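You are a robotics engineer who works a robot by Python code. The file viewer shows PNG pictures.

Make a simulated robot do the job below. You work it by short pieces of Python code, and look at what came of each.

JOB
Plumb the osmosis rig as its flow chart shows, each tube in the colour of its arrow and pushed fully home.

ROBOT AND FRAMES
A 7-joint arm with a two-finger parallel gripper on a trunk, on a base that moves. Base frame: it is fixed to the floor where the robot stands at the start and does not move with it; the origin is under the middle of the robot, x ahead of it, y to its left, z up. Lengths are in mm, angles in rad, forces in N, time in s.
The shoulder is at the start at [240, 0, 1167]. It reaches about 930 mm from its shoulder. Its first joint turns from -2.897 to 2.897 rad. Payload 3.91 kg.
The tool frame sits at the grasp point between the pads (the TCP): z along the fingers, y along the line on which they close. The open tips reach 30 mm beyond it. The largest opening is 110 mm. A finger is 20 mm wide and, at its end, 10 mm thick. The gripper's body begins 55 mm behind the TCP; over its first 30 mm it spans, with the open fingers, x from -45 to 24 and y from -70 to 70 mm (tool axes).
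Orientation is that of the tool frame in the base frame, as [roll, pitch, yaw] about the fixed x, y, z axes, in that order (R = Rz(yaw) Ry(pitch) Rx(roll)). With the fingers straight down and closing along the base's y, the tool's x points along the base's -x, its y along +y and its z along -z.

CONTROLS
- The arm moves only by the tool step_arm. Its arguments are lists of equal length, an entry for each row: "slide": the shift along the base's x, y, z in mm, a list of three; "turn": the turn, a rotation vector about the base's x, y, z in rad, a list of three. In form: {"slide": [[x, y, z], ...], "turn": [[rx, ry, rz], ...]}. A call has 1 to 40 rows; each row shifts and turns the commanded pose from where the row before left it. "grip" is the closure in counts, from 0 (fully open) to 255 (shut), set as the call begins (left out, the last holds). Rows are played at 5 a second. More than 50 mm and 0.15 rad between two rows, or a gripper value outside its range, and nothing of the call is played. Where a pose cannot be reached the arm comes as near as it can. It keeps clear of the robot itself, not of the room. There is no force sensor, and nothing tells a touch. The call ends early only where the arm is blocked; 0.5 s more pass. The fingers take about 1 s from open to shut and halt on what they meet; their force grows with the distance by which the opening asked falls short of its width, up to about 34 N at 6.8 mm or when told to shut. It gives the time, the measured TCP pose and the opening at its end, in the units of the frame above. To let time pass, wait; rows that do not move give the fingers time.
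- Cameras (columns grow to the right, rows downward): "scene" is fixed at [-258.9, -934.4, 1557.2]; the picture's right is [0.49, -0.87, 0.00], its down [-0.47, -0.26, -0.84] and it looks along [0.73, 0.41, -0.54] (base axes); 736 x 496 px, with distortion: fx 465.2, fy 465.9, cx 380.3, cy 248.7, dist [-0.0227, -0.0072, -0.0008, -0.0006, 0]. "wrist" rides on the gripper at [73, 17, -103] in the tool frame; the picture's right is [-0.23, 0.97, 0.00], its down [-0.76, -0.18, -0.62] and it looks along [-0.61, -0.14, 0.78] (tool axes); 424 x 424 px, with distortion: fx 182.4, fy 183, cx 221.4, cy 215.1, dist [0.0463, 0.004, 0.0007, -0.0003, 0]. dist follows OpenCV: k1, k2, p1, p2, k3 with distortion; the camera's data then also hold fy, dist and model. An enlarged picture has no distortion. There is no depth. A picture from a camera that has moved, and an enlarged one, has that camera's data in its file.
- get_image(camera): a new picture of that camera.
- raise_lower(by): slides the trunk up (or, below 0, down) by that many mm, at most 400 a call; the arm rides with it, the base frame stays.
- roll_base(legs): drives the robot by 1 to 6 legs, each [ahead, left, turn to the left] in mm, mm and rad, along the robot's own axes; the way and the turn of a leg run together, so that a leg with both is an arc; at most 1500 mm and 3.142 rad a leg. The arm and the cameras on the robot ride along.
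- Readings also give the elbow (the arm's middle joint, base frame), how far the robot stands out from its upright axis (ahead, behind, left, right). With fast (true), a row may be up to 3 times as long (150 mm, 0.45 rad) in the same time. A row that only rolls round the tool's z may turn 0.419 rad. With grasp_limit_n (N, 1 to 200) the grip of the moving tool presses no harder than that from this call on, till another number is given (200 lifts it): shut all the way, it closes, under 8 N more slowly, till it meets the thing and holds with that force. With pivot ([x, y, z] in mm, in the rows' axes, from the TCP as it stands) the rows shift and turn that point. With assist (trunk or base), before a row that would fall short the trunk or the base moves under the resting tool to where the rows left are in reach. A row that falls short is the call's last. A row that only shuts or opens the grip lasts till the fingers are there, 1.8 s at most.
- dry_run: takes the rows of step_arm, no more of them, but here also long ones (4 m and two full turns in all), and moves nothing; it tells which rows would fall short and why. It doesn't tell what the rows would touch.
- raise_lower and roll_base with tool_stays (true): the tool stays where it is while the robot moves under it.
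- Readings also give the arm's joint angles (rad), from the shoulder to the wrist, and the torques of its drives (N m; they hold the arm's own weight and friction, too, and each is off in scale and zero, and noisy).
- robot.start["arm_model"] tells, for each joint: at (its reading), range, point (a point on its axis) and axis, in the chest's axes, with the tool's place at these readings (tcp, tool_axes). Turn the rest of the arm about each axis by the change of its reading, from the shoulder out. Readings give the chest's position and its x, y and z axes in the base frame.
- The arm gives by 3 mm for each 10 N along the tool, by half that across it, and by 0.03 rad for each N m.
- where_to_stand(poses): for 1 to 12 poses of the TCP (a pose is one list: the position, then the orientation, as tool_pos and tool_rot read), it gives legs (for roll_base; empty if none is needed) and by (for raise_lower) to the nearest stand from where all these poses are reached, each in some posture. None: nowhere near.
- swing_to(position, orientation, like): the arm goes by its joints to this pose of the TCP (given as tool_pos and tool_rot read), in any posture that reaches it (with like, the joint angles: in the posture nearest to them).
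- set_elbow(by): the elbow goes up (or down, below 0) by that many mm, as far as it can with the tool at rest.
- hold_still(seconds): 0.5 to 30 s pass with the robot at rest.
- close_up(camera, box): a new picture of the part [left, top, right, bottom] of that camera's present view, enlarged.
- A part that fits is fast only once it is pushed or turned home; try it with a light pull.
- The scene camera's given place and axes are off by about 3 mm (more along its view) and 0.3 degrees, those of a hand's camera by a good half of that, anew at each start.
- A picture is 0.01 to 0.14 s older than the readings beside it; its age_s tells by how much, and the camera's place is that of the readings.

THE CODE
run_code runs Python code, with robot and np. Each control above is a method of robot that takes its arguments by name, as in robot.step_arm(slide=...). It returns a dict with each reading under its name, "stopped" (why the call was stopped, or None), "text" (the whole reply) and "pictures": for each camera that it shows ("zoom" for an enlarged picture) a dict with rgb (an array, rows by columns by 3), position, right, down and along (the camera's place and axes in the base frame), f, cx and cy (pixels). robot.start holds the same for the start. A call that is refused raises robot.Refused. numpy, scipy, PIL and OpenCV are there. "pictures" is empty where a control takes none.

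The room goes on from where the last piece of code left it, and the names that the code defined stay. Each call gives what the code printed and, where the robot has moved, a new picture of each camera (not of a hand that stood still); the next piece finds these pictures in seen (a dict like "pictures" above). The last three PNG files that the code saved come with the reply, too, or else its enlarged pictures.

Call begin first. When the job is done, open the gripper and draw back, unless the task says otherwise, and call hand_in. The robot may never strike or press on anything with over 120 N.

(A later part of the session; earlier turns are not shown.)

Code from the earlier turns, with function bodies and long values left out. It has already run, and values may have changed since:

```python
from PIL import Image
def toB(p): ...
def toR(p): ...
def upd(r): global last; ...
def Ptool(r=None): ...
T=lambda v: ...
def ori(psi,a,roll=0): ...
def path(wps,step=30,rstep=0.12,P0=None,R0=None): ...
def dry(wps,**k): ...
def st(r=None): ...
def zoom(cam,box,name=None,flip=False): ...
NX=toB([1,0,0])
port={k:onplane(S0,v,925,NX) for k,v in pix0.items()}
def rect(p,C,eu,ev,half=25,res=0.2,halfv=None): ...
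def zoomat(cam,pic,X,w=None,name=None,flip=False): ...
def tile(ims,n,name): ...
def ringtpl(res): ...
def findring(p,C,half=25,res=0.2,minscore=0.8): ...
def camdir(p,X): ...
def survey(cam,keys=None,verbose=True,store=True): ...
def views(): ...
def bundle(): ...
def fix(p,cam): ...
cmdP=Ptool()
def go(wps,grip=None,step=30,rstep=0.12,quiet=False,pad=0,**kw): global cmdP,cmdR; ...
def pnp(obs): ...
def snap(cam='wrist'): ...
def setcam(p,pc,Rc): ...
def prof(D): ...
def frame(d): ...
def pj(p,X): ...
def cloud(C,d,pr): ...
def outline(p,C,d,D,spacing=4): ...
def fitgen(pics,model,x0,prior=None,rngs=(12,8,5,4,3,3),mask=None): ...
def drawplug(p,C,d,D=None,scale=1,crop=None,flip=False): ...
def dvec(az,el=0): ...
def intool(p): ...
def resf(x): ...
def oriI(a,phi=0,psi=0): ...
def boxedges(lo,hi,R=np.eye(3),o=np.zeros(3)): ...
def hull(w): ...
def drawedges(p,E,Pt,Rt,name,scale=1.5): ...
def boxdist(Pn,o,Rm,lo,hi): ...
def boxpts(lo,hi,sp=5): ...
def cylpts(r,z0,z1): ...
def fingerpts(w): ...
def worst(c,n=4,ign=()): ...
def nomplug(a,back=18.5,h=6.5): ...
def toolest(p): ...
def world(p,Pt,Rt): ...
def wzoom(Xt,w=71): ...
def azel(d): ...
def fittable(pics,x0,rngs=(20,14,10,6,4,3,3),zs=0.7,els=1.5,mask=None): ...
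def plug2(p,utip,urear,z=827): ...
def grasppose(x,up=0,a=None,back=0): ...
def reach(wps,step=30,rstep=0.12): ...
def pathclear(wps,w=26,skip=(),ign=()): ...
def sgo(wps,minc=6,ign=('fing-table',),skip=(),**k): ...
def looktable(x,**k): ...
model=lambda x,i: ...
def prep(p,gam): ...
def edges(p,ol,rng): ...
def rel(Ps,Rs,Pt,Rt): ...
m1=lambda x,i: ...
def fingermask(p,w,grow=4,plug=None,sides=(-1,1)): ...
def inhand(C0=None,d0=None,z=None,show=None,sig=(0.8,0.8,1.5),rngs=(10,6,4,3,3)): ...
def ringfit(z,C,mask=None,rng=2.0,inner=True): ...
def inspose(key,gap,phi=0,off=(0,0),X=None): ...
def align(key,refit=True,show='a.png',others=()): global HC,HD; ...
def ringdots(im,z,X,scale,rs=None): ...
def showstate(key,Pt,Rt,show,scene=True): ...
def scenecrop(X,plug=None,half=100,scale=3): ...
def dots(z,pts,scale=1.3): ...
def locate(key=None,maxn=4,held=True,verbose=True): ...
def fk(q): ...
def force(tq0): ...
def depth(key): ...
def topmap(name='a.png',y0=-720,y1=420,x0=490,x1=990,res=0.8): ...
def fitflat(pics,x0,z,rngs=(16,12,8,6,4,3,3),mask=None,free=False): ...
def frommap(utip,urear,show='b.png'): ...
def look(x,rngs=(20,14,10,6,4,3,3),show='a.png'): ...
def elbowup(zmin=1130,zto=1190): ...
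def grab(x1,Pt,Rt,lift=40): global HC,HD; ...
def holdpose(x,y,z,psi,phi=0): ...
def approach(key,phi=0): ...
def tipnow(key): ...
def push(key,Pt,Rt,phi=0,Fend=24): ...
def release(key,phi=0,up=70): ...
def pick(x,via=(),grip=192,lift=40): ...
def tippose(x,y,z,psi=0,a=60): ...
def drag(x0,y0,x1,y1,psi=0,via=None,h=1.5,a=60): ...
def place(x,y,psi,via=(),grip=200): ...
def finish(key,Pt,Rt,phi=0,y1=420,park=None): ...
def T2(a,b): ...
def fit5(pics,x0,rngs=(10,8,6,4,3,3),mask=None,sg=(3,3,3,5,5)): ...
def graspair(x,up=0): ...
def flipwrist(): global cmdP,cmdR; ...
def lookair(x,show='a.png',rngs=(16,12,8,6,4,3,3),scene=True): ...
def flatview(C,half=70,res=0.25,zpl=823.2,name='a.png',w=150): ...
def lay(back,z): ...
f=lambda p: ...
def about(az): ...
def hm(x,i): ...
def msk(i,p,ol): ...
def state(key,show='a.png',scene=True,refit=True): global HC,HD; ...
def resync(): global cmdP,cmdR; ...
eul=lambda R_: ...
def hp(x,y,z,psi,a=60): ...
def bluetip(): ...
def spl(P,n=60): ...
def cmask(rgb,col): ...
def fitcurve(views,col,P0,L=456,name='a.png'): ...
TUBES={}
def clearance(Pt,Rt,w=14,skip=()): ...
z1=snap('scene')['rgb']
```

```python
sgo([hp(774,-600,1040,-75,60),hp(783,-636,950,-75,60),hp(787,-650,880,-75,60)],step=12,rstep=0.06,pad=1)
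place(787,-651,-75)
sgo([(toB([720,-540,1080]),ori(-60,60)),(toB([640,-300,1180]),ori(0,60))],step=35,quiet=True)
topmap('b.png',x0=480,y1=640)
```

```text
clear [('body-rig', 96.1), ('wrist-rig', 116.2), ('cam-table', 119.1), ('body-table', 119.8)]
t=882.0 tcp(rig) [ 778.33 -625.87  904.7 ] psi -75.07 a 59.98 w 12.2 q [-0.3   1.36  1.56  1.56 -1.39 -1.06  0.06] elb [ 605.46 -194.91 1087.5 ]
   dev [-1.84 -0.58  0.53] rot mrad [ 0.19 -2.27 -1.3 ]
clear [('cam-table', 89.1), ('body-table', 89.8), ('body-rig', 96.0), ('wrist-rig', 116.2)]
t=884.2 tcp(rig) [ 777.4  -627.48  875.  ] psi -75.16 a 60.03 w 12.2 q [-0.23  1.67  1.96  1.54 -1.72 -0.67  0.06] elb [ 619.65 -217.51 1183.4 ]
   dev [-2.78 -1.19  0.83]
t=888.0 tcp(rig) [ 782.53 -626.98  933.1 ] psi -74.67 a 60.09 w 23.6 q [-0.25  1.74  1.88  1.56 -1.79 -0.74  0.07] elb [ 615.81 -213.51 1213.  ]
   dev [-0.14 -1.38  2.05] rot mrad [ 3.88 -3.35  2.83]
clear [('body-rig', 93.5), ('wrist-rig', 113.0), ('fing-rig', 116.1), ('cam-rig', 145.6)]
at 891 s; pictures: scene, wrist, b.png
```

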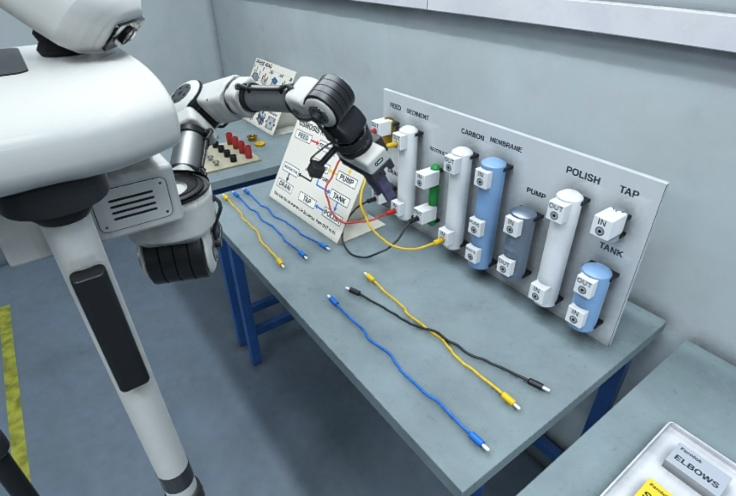

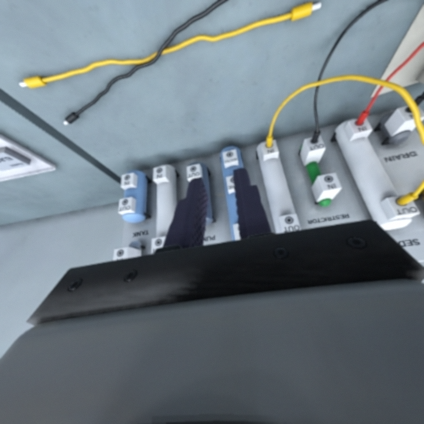

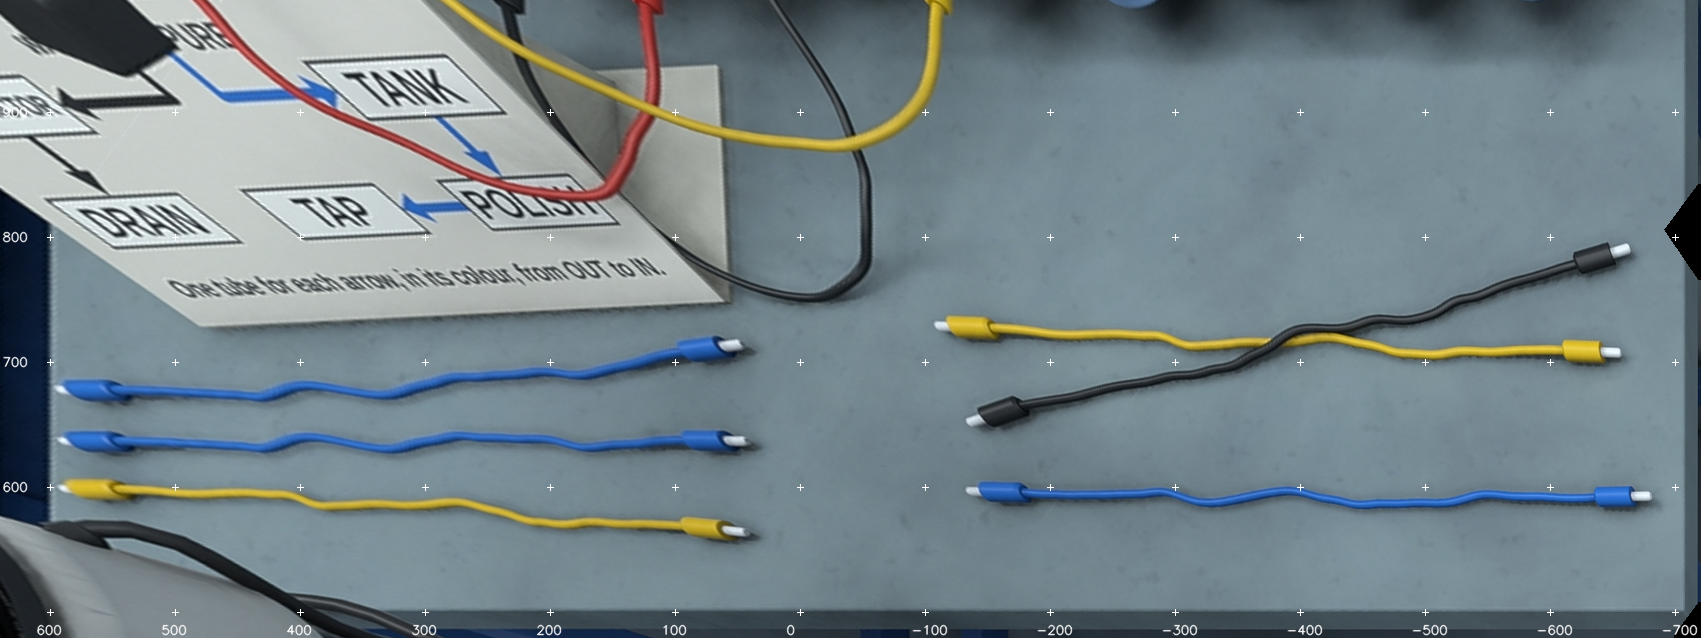

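```python
x=frommap((967,422),(1023,407),show='b.png')
pick(x,via=[(toB([640,-200,1100]),ori(60,60))])
```

```text
scene plug [ 654.99 -151.92  827.    108.66    0.  ] [(52, 0.22)] init [ 655.06 -150.96  827.    105.      0.  ]
clear [('body-yA', 46.1), ('fing-yA', 66.3), ('wrist-yA', 77.9), ('cam-table', 91.4)]
t=896.4 tcp(rig) [ 665.75 -181.74  874.2 ] psi 108.82 a 60.21 w 27.4 q [-0.89  1.72  1.97  2.   -1.46 -1.66 -2.99] elb [ 509.97   -6.94 1200.7 ]
   dev [ 0.8  -0.31 -2.28] rot mrad [-3.24 -1.64  2.9 ]
plug [ 655.86 -151.94  826.3   108.8     0.  ] [(100, 0.29)] free [ 655.59 -150.59  825.38  108.97    0.01] [(107, 0.23)]
plug [ 655.25 -151.01  826.3   108.78    0.  ] [(107, 0.33)] free [ 655.34 -151.44  826.54  108.75   -0.1 ] [(107, 0.33)]
touch F [-1.57  0.55 -2.7 ]
width 12.3
t=900.5 tcp(rig) [ 662.15 -175.78  890.6 ] psi 108.88 a 59.80 w 12.2 q [-0.92  1.73  1.95  2.01 -1.47 -1.68 -2.97] elb [ 502.53    0.06 1207.5 ]
   dev [-0.63 -0.61 -0.34] rot mrad [-1.27 -1.45  4.11]
inhand along,up,pitch,y,yaw [-0.51 -0.35 -0.48  0.05 -0.2 ] [(36, 0.17)]
at 901 s; pictures: scene, wrist, b.png, a.png
```

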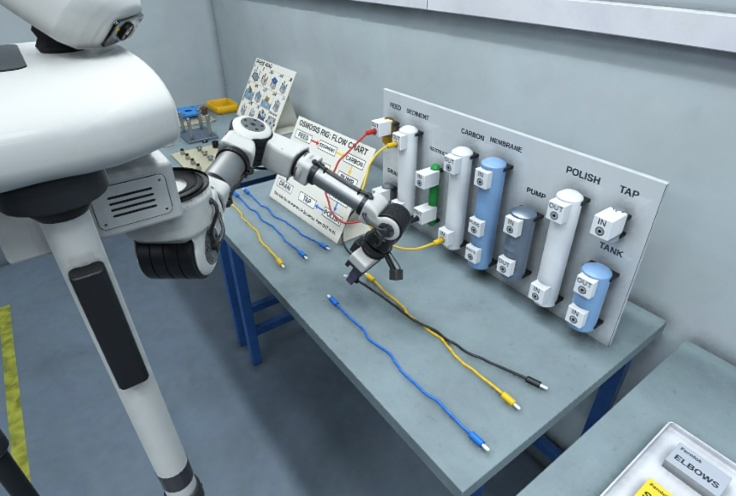

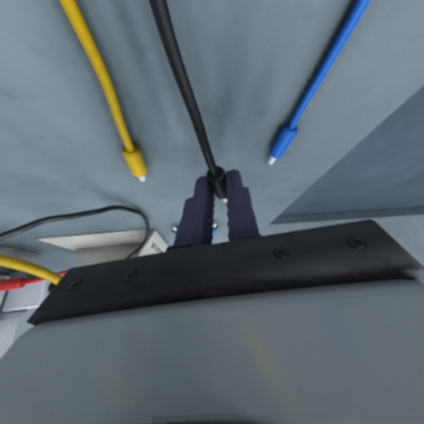

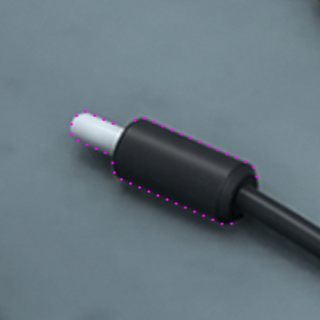

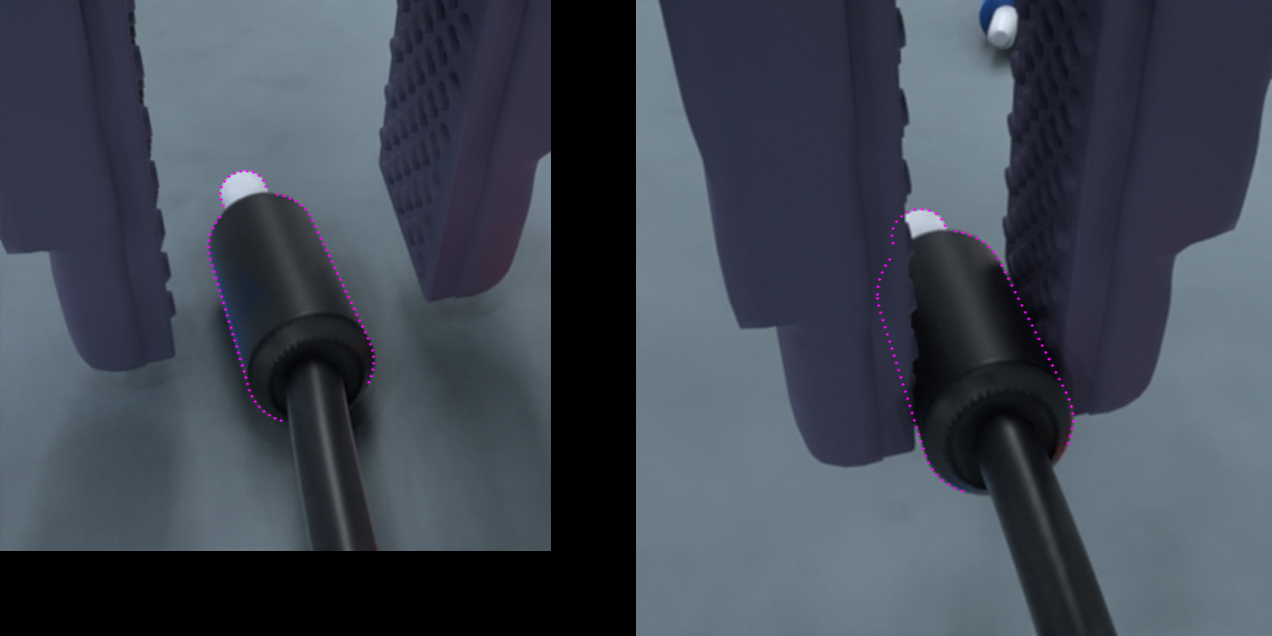

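```python
sgo([hp(660,-190,960,100),hp(685,-235,1070,85),hp(790,-235,1110,50),hp(860,-150,1085,15),inspose('RES_IN',22)],step=18,rstep=0.08,pad=1)
Pt,Rt=approach('RES_IN')
topmap('b.png',x0=480,y1=640)
```

```text
clear [('fing-rig', 38.7), ('body-yA', 39.0), ('body-plugs', 52.0), ('body-rig', 64.7)]
t=907.9 tcp(rig) [ 866.99  -89.6  1053.7 ] psi 0.44 a 59.69 w 12.2 q [-1.17  1.63  1.45  1.67 -1.38 -1.23 -0.54] elb [ 434.12   49.85 1184.6 ]
   dev [ 0.36  2.1  -0.5 ] rot mrad [-1.38  3.04  4.18]
inhand along,up,pitch,y,yaw [-0.34 -0.54 -0.37  0.14  0.31] [(40, 0.26)]
  locate RES_IN(49: 1.1 -0.0) PURE(270: 1.5 0.1) WASTE(270: 1.5 0.1) shift [-0.17 -1.03  0.07]
  tip - port [-22.05   1.07  -0.48] az,el [ 0.68 -0.04] w 12.2
inhand along,up,pitch,y,yaw [-0.29 -0.65 -0.84  0.08  0.2 ] [(39, 0.35)]
  locate RES_IN(30: 0.4 -0.0) PURE(270: 1.7 0.6) WASTE(270: 1.7 1.1) shift [-0.65 -0.33  0.22]
  tip - port [-3.84 -1.63 -0.31] az,el [-0.24 -0.35] w 12.2
inhand along,up,pitch,y,yaw [-0.2  -0.7  -0.81  0.07  0.21] [(39, 0.35)]
  locate RES_IN(40: 0.1 0.6) PURE(270: 1.6 1.1) WASTE(270: 1.6 1.7) shift [-0.78 -0.02 -0.18]
  tip - port [-2.95 -0.92 -0.36] az,el [-0.26 -0.3 ] w 12.2
at 911 s; pictures: scene, wrist, a.png, b.png
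```

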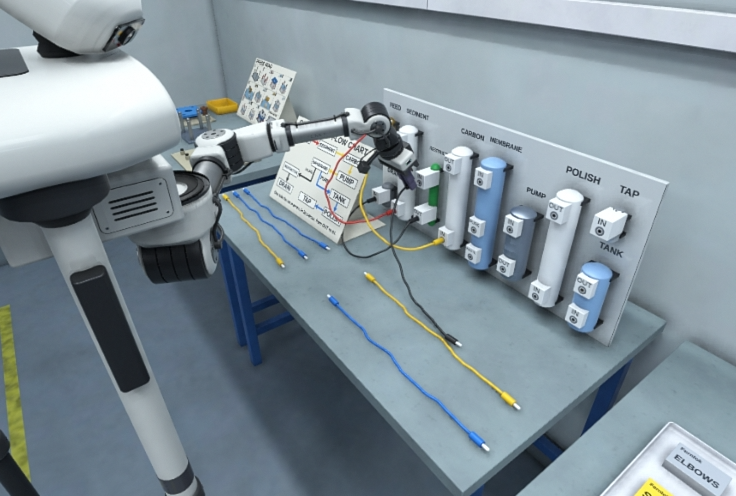

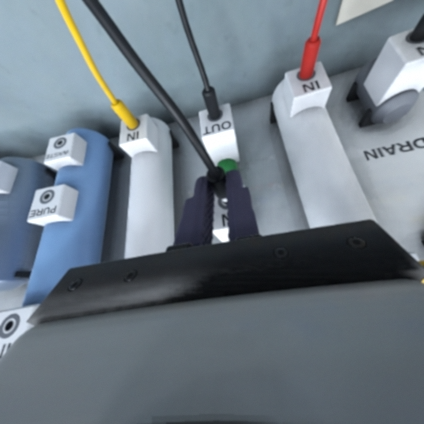

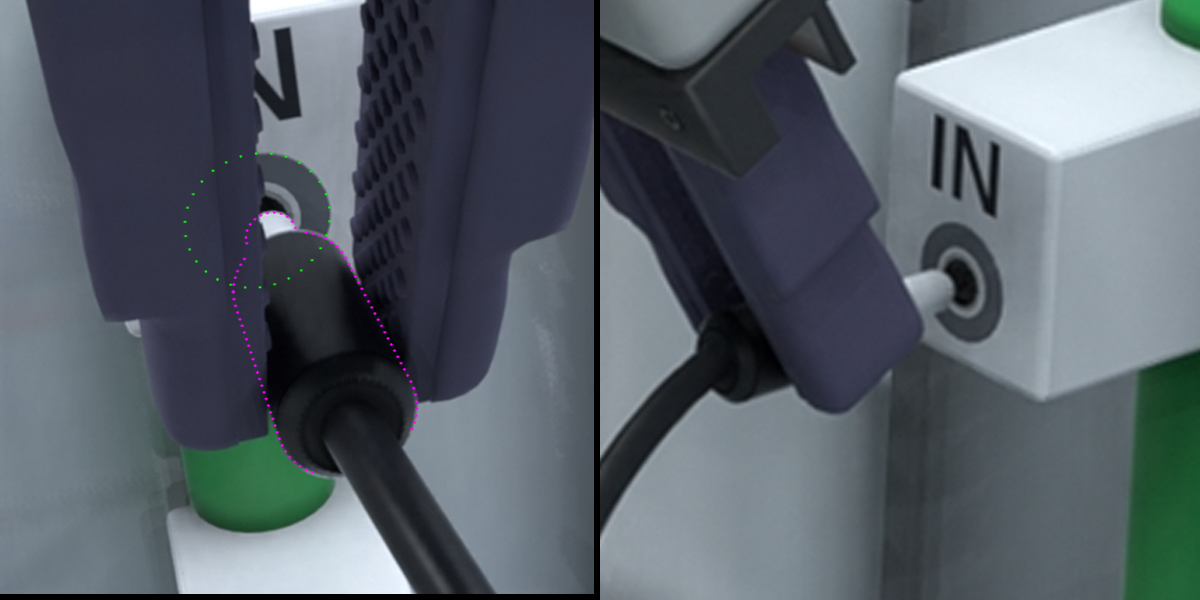

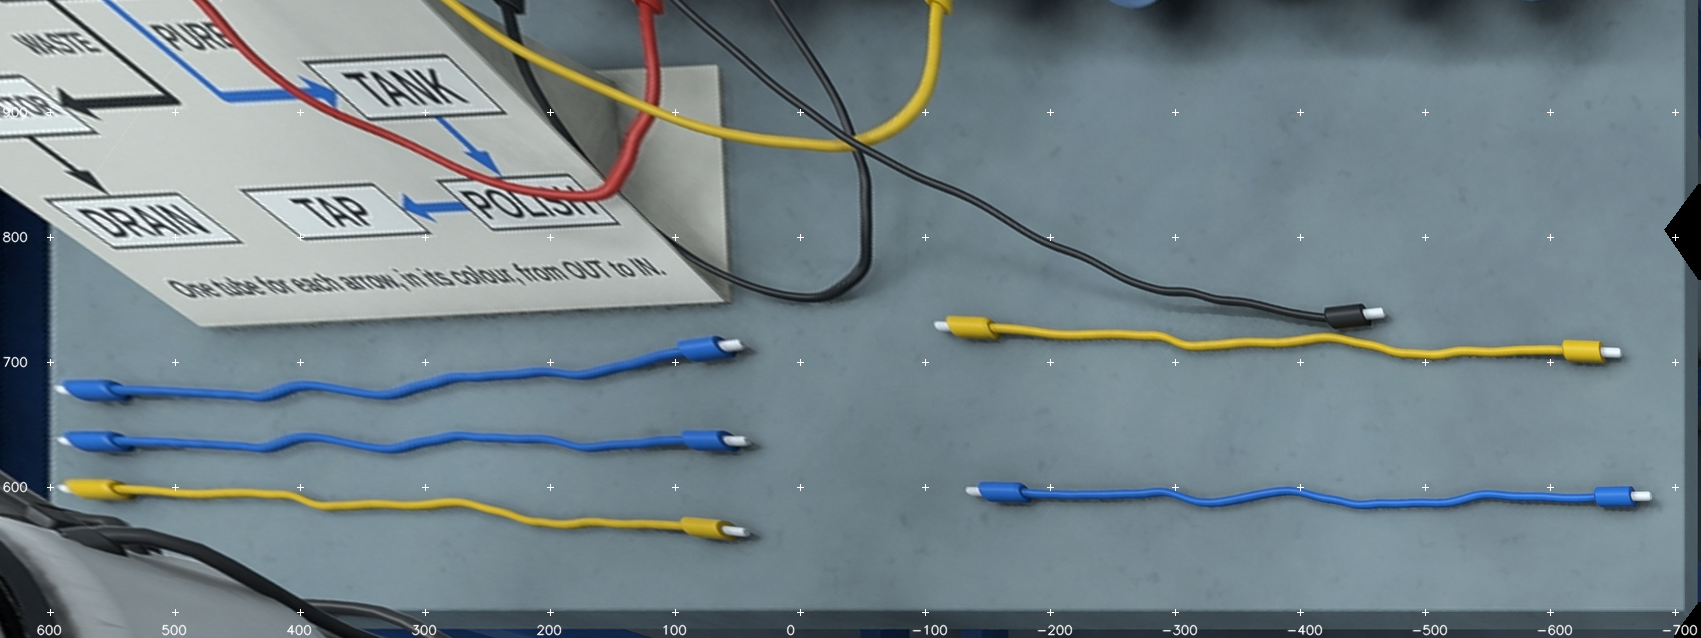

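```python
finish('RES_IN',Pt,Rt,y1=640)
```

```text
in [ 4.8  -0.16 -0.67] F [2.33 1.45 0.93]
 in [ 9.14 -0.26 -0.91] F [4.1  1.81 0.4 ] w 12.2
 in [10.8  -0.13 -0.4 ] F [8.16 2.35 1.71] w 12.2
 in [14.92 -0.01 -0.61] F [10.08  1.6   1.25] w 12.2
 in [16.12 -0.38 -0.77] F [11.97  0.9   0.97] w 12.2
 in [15.92 -0.41 -0.74] F [14.43  1.4   1.66] w 12.2
 in [16.26 -0.4  -0.95] F [21.47  2.29  2.93] w 12.2
 in [16.18 -0.4  -0.9 ] F [24.68  2.33  2.83] w 12.2
 pull [15.93 -0.16 -0.69] F [-4.64  1.09  3.01]
 rest F [3.4  1.5  6.33]
home True
clear [('body-rig', 25.4), ('body-yA', 40.2), ('body-plugs', 40.5), ('wrist-rig', 50.6)]
t=926.1 tcp(rig) [ 861.98  -90.38 1123.8 ] psi -0.05 a 58.83 w 26.1 q [-1.17  1.66  1.32  1.65 -1.43 -1.33 -0.51] elb [ 433.24   50.12 1211.9 ]
   dev [ 0.14 -0.33 -1.05] rot mrad [ 1.02  0.16 -1.15]
clear [('fing-rig', 57.1), ('fing-plugs', 61.1), ('body-rig', 70.4), ('fing-yA', 71.3)]
at 928 s; pictures: scene, wrist, a.png, b.png
```

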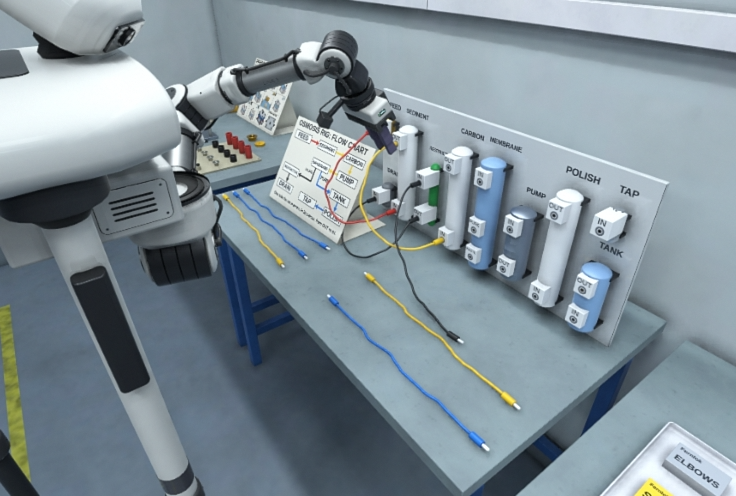

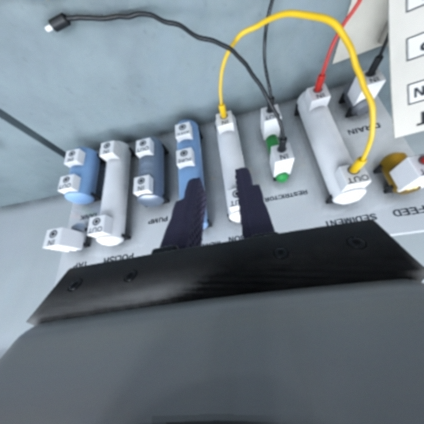

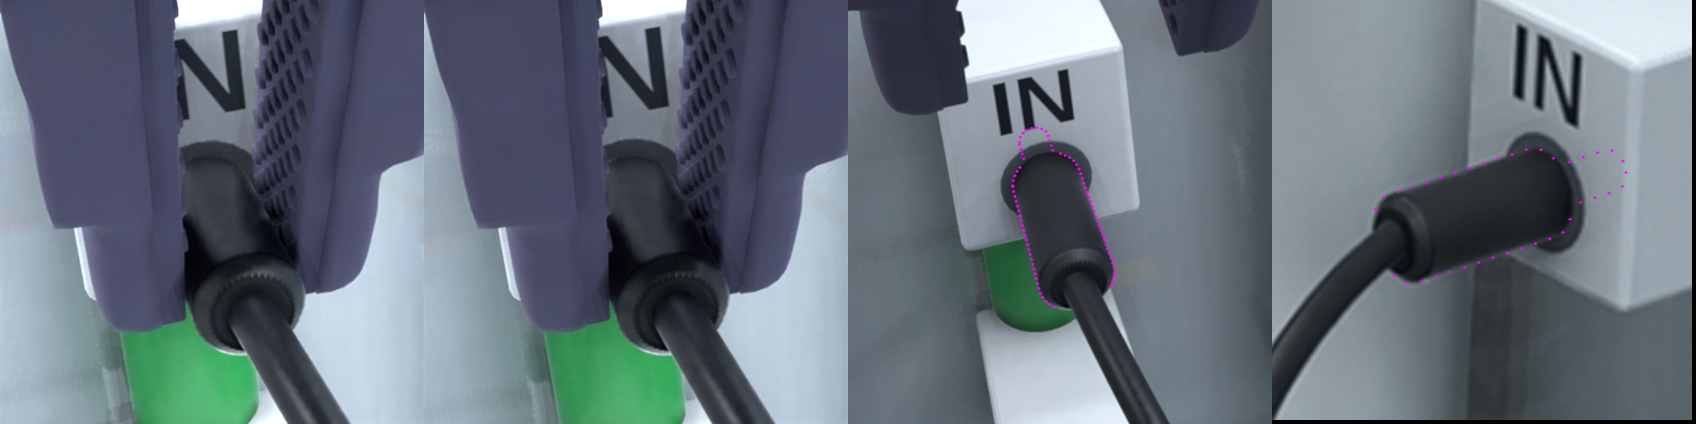

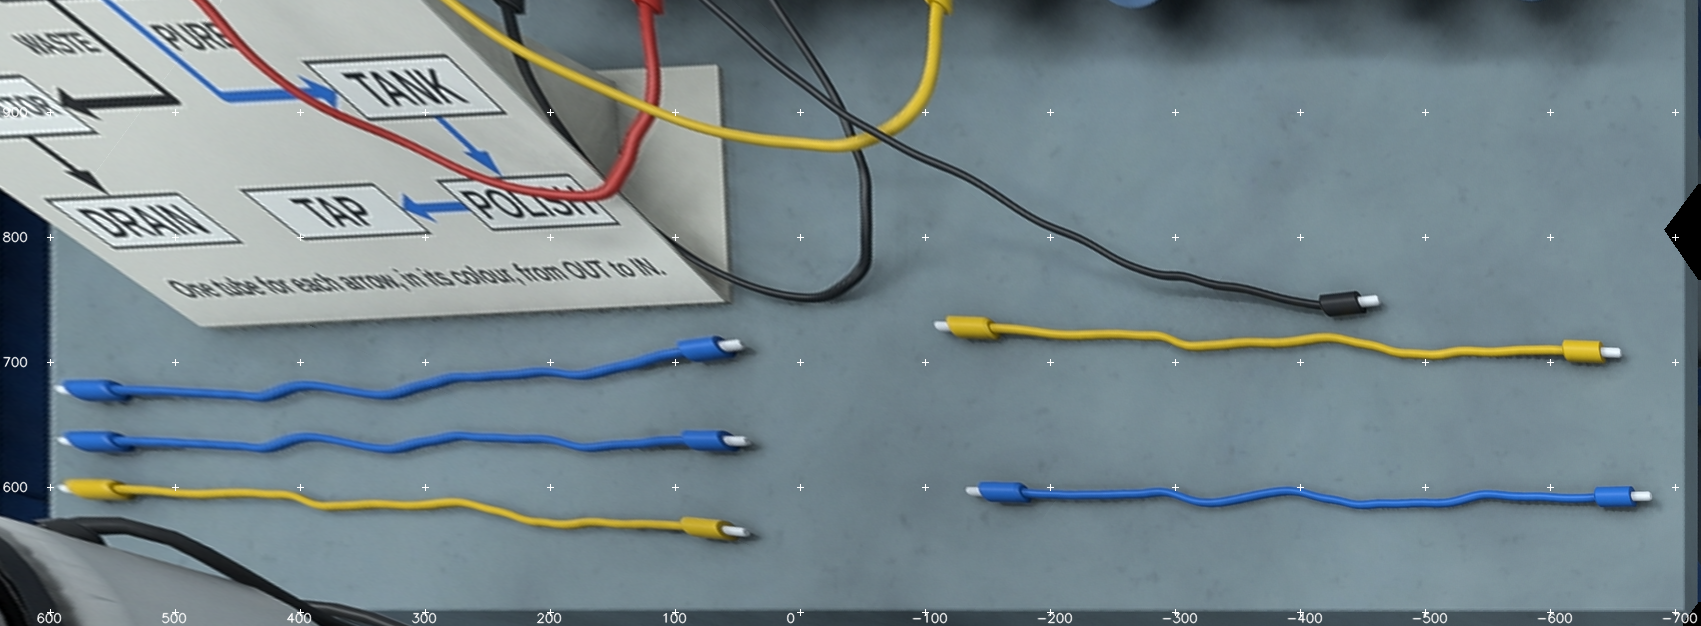

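```python
x=frommap((1379,300),(1322,305),show='b.png')
pick(x,via=[(toB([730,-330,1150]),ori(-45,60))],grip=198)
```

```text
scene plug [ 747.07 -449.88  827.    -83.85    0.  ] [(64, 0.32)] init [ 747.   -449.26  827.    -84.99    0.  ]
clear [('cam-table', 91.4), ('body-table', 92.1), ('cam-yA', 110.3), ('wrist-table', 119.5)]
t=932.0 tcp(rig) [ 742.11 -419.4   873.9 ] psi -83.76 a 60.26 w 24.4 q [-0.86  1.23  1.61  1.86 -1.48 -1.17  0.51] elb [ 510.89  -29.91 1044.  ]
   dev [-1.62 -0.48 -2.58] rot mrad [4.33 2.73 1.62]
t=933.5 tcp(rig) [ 743.26 -420.53  875.  ] psi -83.70 a 60.26 w 24.4 q [-0.76  1.69  1.94  1.87 -1.87 -0.71  0.56] elb [ 538.58  -39.48 1190.6 ]
   dev [-0.47 -1.61 -1.48]
plug [ 748.56 -450.66  826.3   -84.13    0.  ] [(97, 0.3)] free [ 748.57 -451.04  825.96  -84.09   -0.47] [(99, 0.23)]
plug [ 747.25 -450.9   826.3   -83.95    0.  ] [(96, 0.4)] free [ 747.31 -449.04  827.32  -84.23   -0.53] [(98, 0.22)]
touch F [ 0.66 -0.75 -1.06]
width 12.5
t=937.5 tcp(rig) [ 748.29 -426.51  889.6 ] psi -84.05 a 59.92 w 12.4 q [-0.75  1.7   1.92  1.85 -1.89 -0.73  0.56] elb [ 546.7   -45.52 1196.6 ]
   dev [ 1.05 -1.22 -1.93] rot mrad [ 1.22  2.03 -3.52]
inhand along,up,pitch,y,yaw [-1.95  0.09  0.02  0.17  0.05] [(39, 0.15)]
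at 938 s; pictures: scene, wrist, b.png, a.png
```

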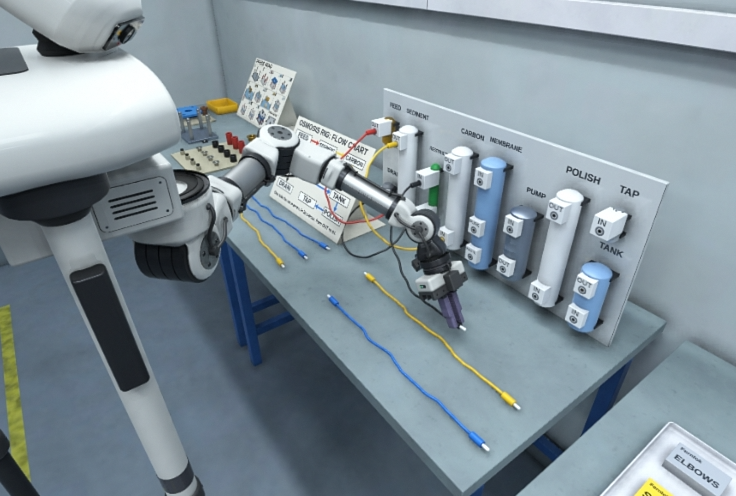

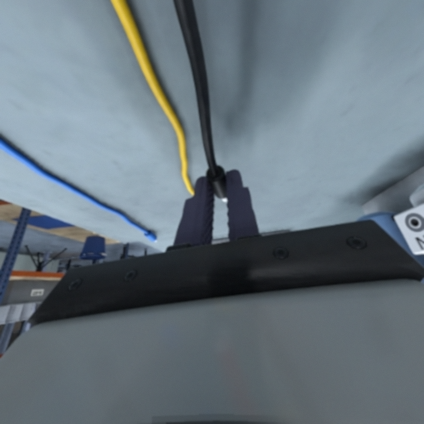

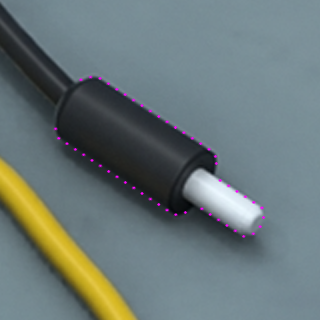

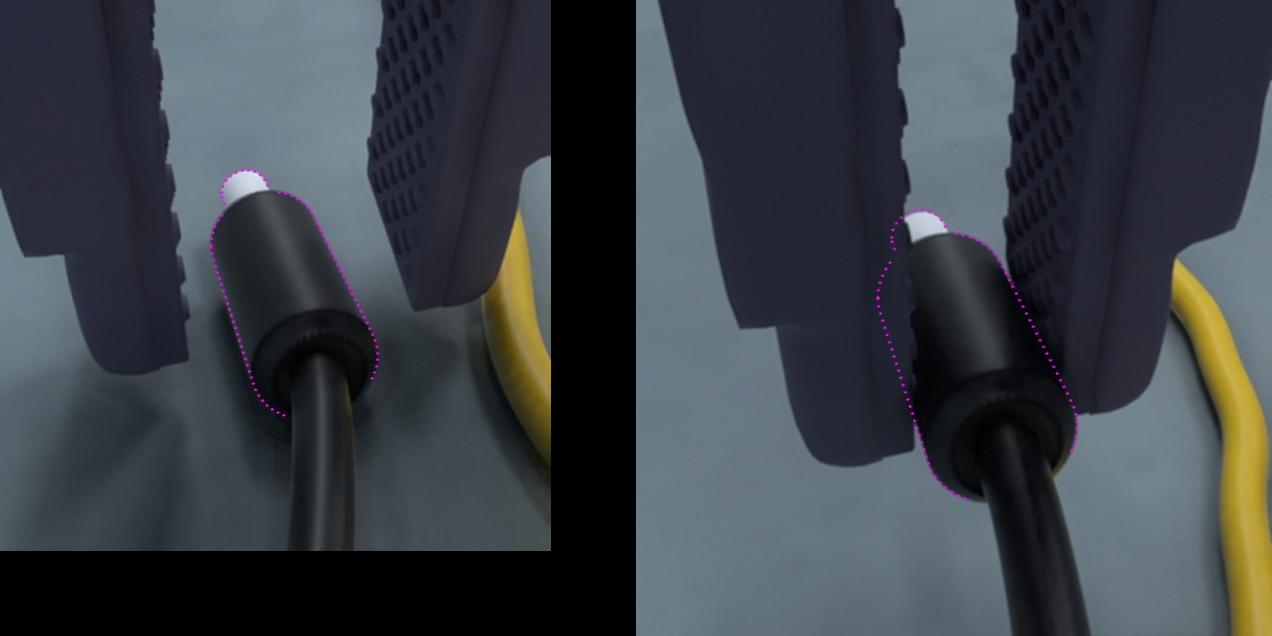

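```python
sgo([hp(765,-425,930,-70),hp(820,-370,940,-35),hp(865,-315,915,-8),inspose('WASTE',22)],step=15,rstep=0.08,pad=1)
Pt,Rt=approach('WASTE')
topmap('b.png',x0=480,y1=640)
```

```text
clear [('fing-rig', 37.3), ('body-rig', 48.7), ('wrist-rig', 75.2), ('fing-plugs', 78.6)]
t=942.3 tcp(rig) [ 866.14 -302.2   922.3 ] psi 0.09 a 59.98 w 12.4 q [-0.74  1.84  1.96  1.78 -1.23 -0.89 -1.24] elb [ 539.9   -54.41 1243.6 ]
   dev [-1.77 -0.55 -1.98] rot mrad [-4.84 -0.68  2.53]
inhand along,up,pitch,y,yaw [-0.77 -0.76 -0.19 -0.15 -0.34] [(37, 0.29)]
  locate WASTE(28: 0.1 -0.2) PUMP_OUT(260: 0.4 -0.2) POL_IN(270: 0.8 -0.2) shift [-0.37 -0.06  0.32]
  tip - port [-22.63  -0.35  -2.14] az,el [-0.34 -0.18] w 12.4
inhand along,up,pitch,y,yaw [-1.35 -0.49 -0.03 -0.   -0.52] [(43, 0.32)]
  locate WASTE(37: 0.1 -0.1) PUMP_OUT(270: 0.1 -0.1) POL_IN(270: 0.0 -0.0) shift [ 0.05 -0.14  0.08]
  tip - port [-2.74 -0.41  0.95] az,el [-0.13  0.3 ] w 12.4
at 943 s; pictures: scene, wrist, a.png, b.png
```

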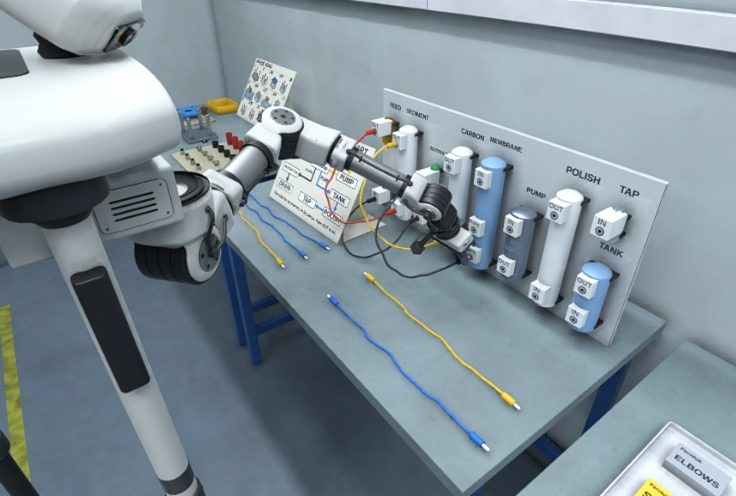

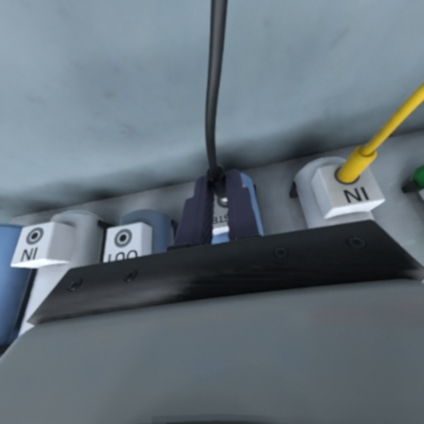

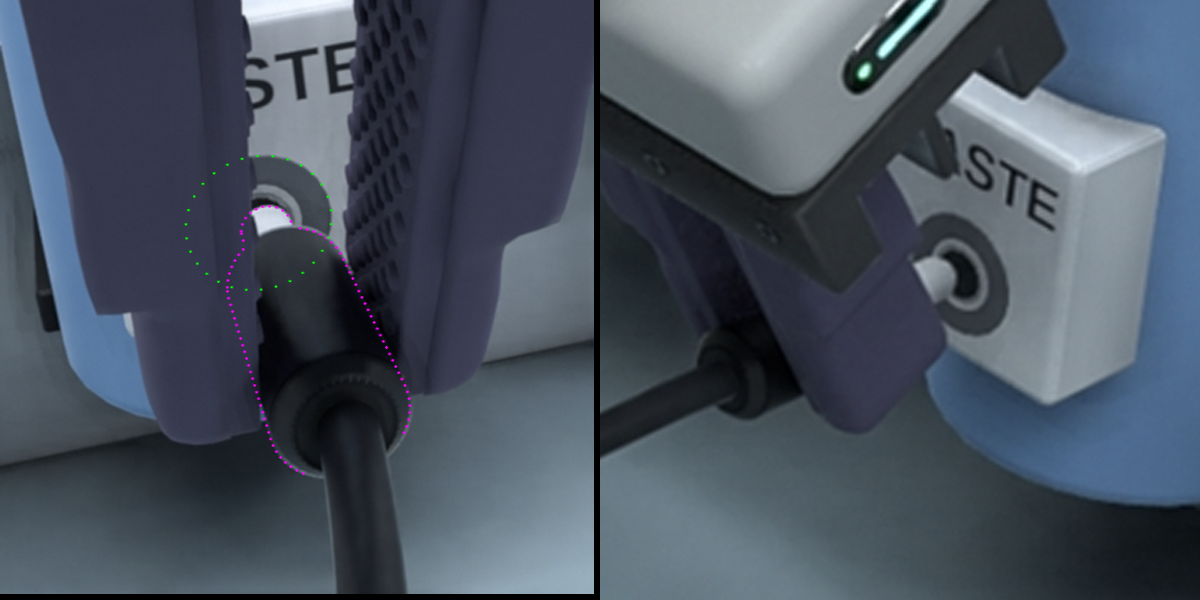

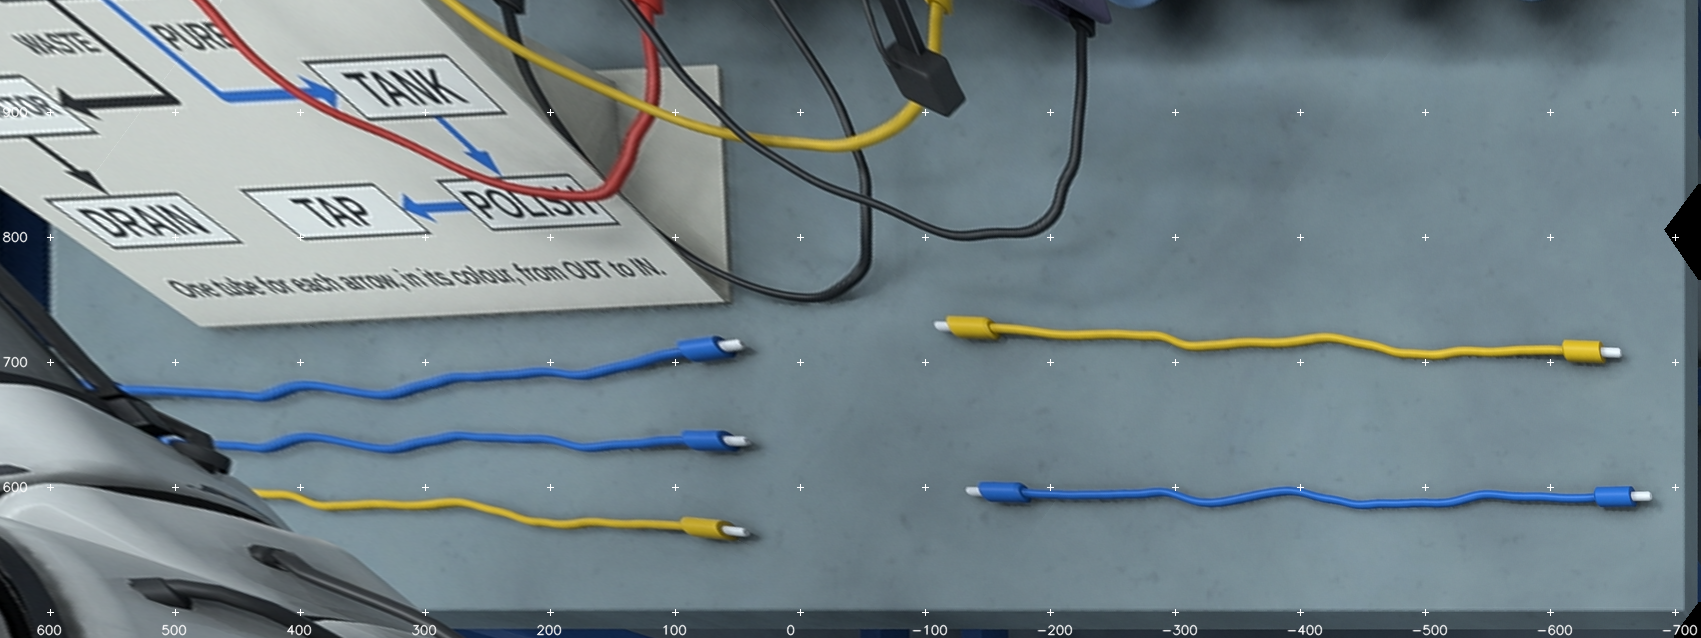

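```python
ok=push('WASTE',Pt,Rt); print(ok)
tile(push.ims+[scenecrop(port['WASTE']-NX*12,(port['WASTE'],NX),half=70)],3,'a.png')
```

```text
in [ 4.93 -0.1  -0.52] F [ 4.62 -0.71  0.27]
 in [ 9.13 -0.22 -0.59] F [ 6.56 -1.25 -0.25] w 12.4
 in [11.19 -0.26 -0.64] F [12.14 -1.58  0.62] w 12.4
 in [14.26 -0.43 -0.79] F [11.72 -1.21 -0.86] w 12.4
 in [15.56  0.15 -0.64] F [12.26 -1.1  -0.84] w 12.4
 in [15.65 -0.   -0.68] F [18.76 -2.76 -2.11] w 12.4
 in [15.7   0.03 -0.72] F [20.67 -1.09  0.01] w 12.4
 in [15.72 -0.14 -0.75] F [28.2  -2.41 -0.27] w 12.4
 pull [15.73 -0.04 -0.5 ] F [-2.62  0.15  2.62]
 pull [16.01 -0.42 -0.74] F [-10.48   0.61   4.31]
 rest F [ 0.87 -1.48  1.15]
True
at 952 s; pictures: scene, wrist, a.png
```

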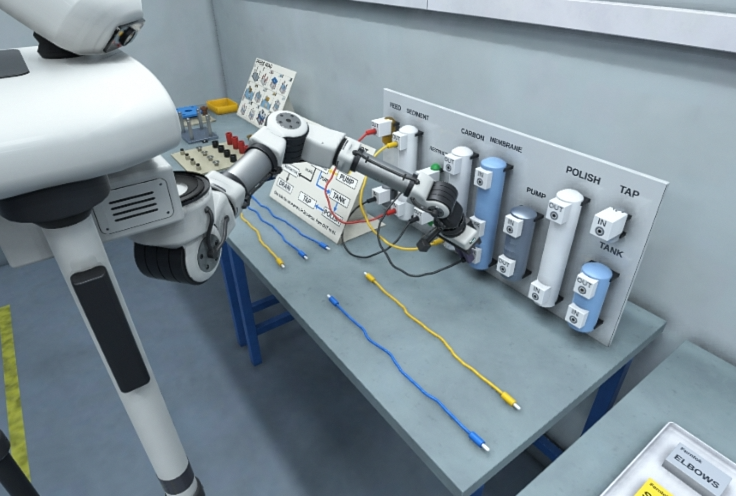

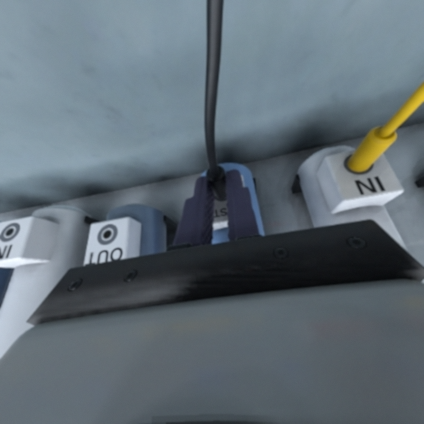

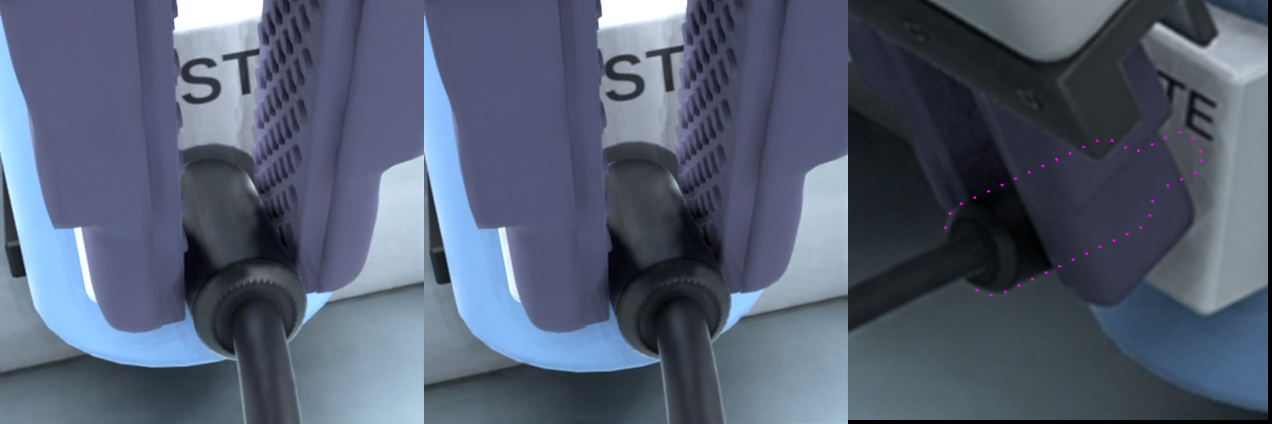

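```python
release('WASTE')
p=toR(cmdP); sgo([(toB([790,p[1]-20,1120]),ori(0,60)),(toB([640,-260,1200]),ori(0,60))],step=35,quiet=True)
topmap('b.png',x0=480,y1=640)
vs=[fix(zoom('scene',[330,150,500,310]),'scene'),fix(zoom('wrist',[150,0,350,200]),'wrist')]
TUBES['kB']=fitcurve(vs,'k',[(899,-92,1030),(800,-120,970),(730,-200,890),(770,-290,880),(899,-302,900)],name='c.png')
print(np.round(TUBES['kB'][::5]).astype(int).tolist())
```

```text
clear [('body-rig', 9.4), ('wrist-rig', 38.7), ('fing-plugs', 69.2), ('fing-table', 74.5)]
t=955.4 tcp(rig) [ 860.02 -303.69  994.8 ] psi 0.67 a 60.15 w 26.2 q [-0.79  1.9   1.81  1.81 -1.35 -1.   -1.16] elb [ 525.14  -44.18 1269.7 ]
   dev [-1.99 -2.46 -0.75] rot mrad [1.88 0.15 4.35]
clear [('fing-rig', 43.1), ('body-rig', 60.8), ('fing-plugs', 61.5), ('wrist-rig', 78.8)]
[[899, -92, 1030], [863, -89, 1011], [827, -104, 1005], [794, -122, 997], [766, -132, 973], [748, -145, 941], [745, -175, 917], [753, -210, 897], [771, -240, 880], [799, -264, 876], [834, -282, 885], [871, -294, 896]]
at 958 s; pictures: scene, wrist, a.png, b.png, c.png
```

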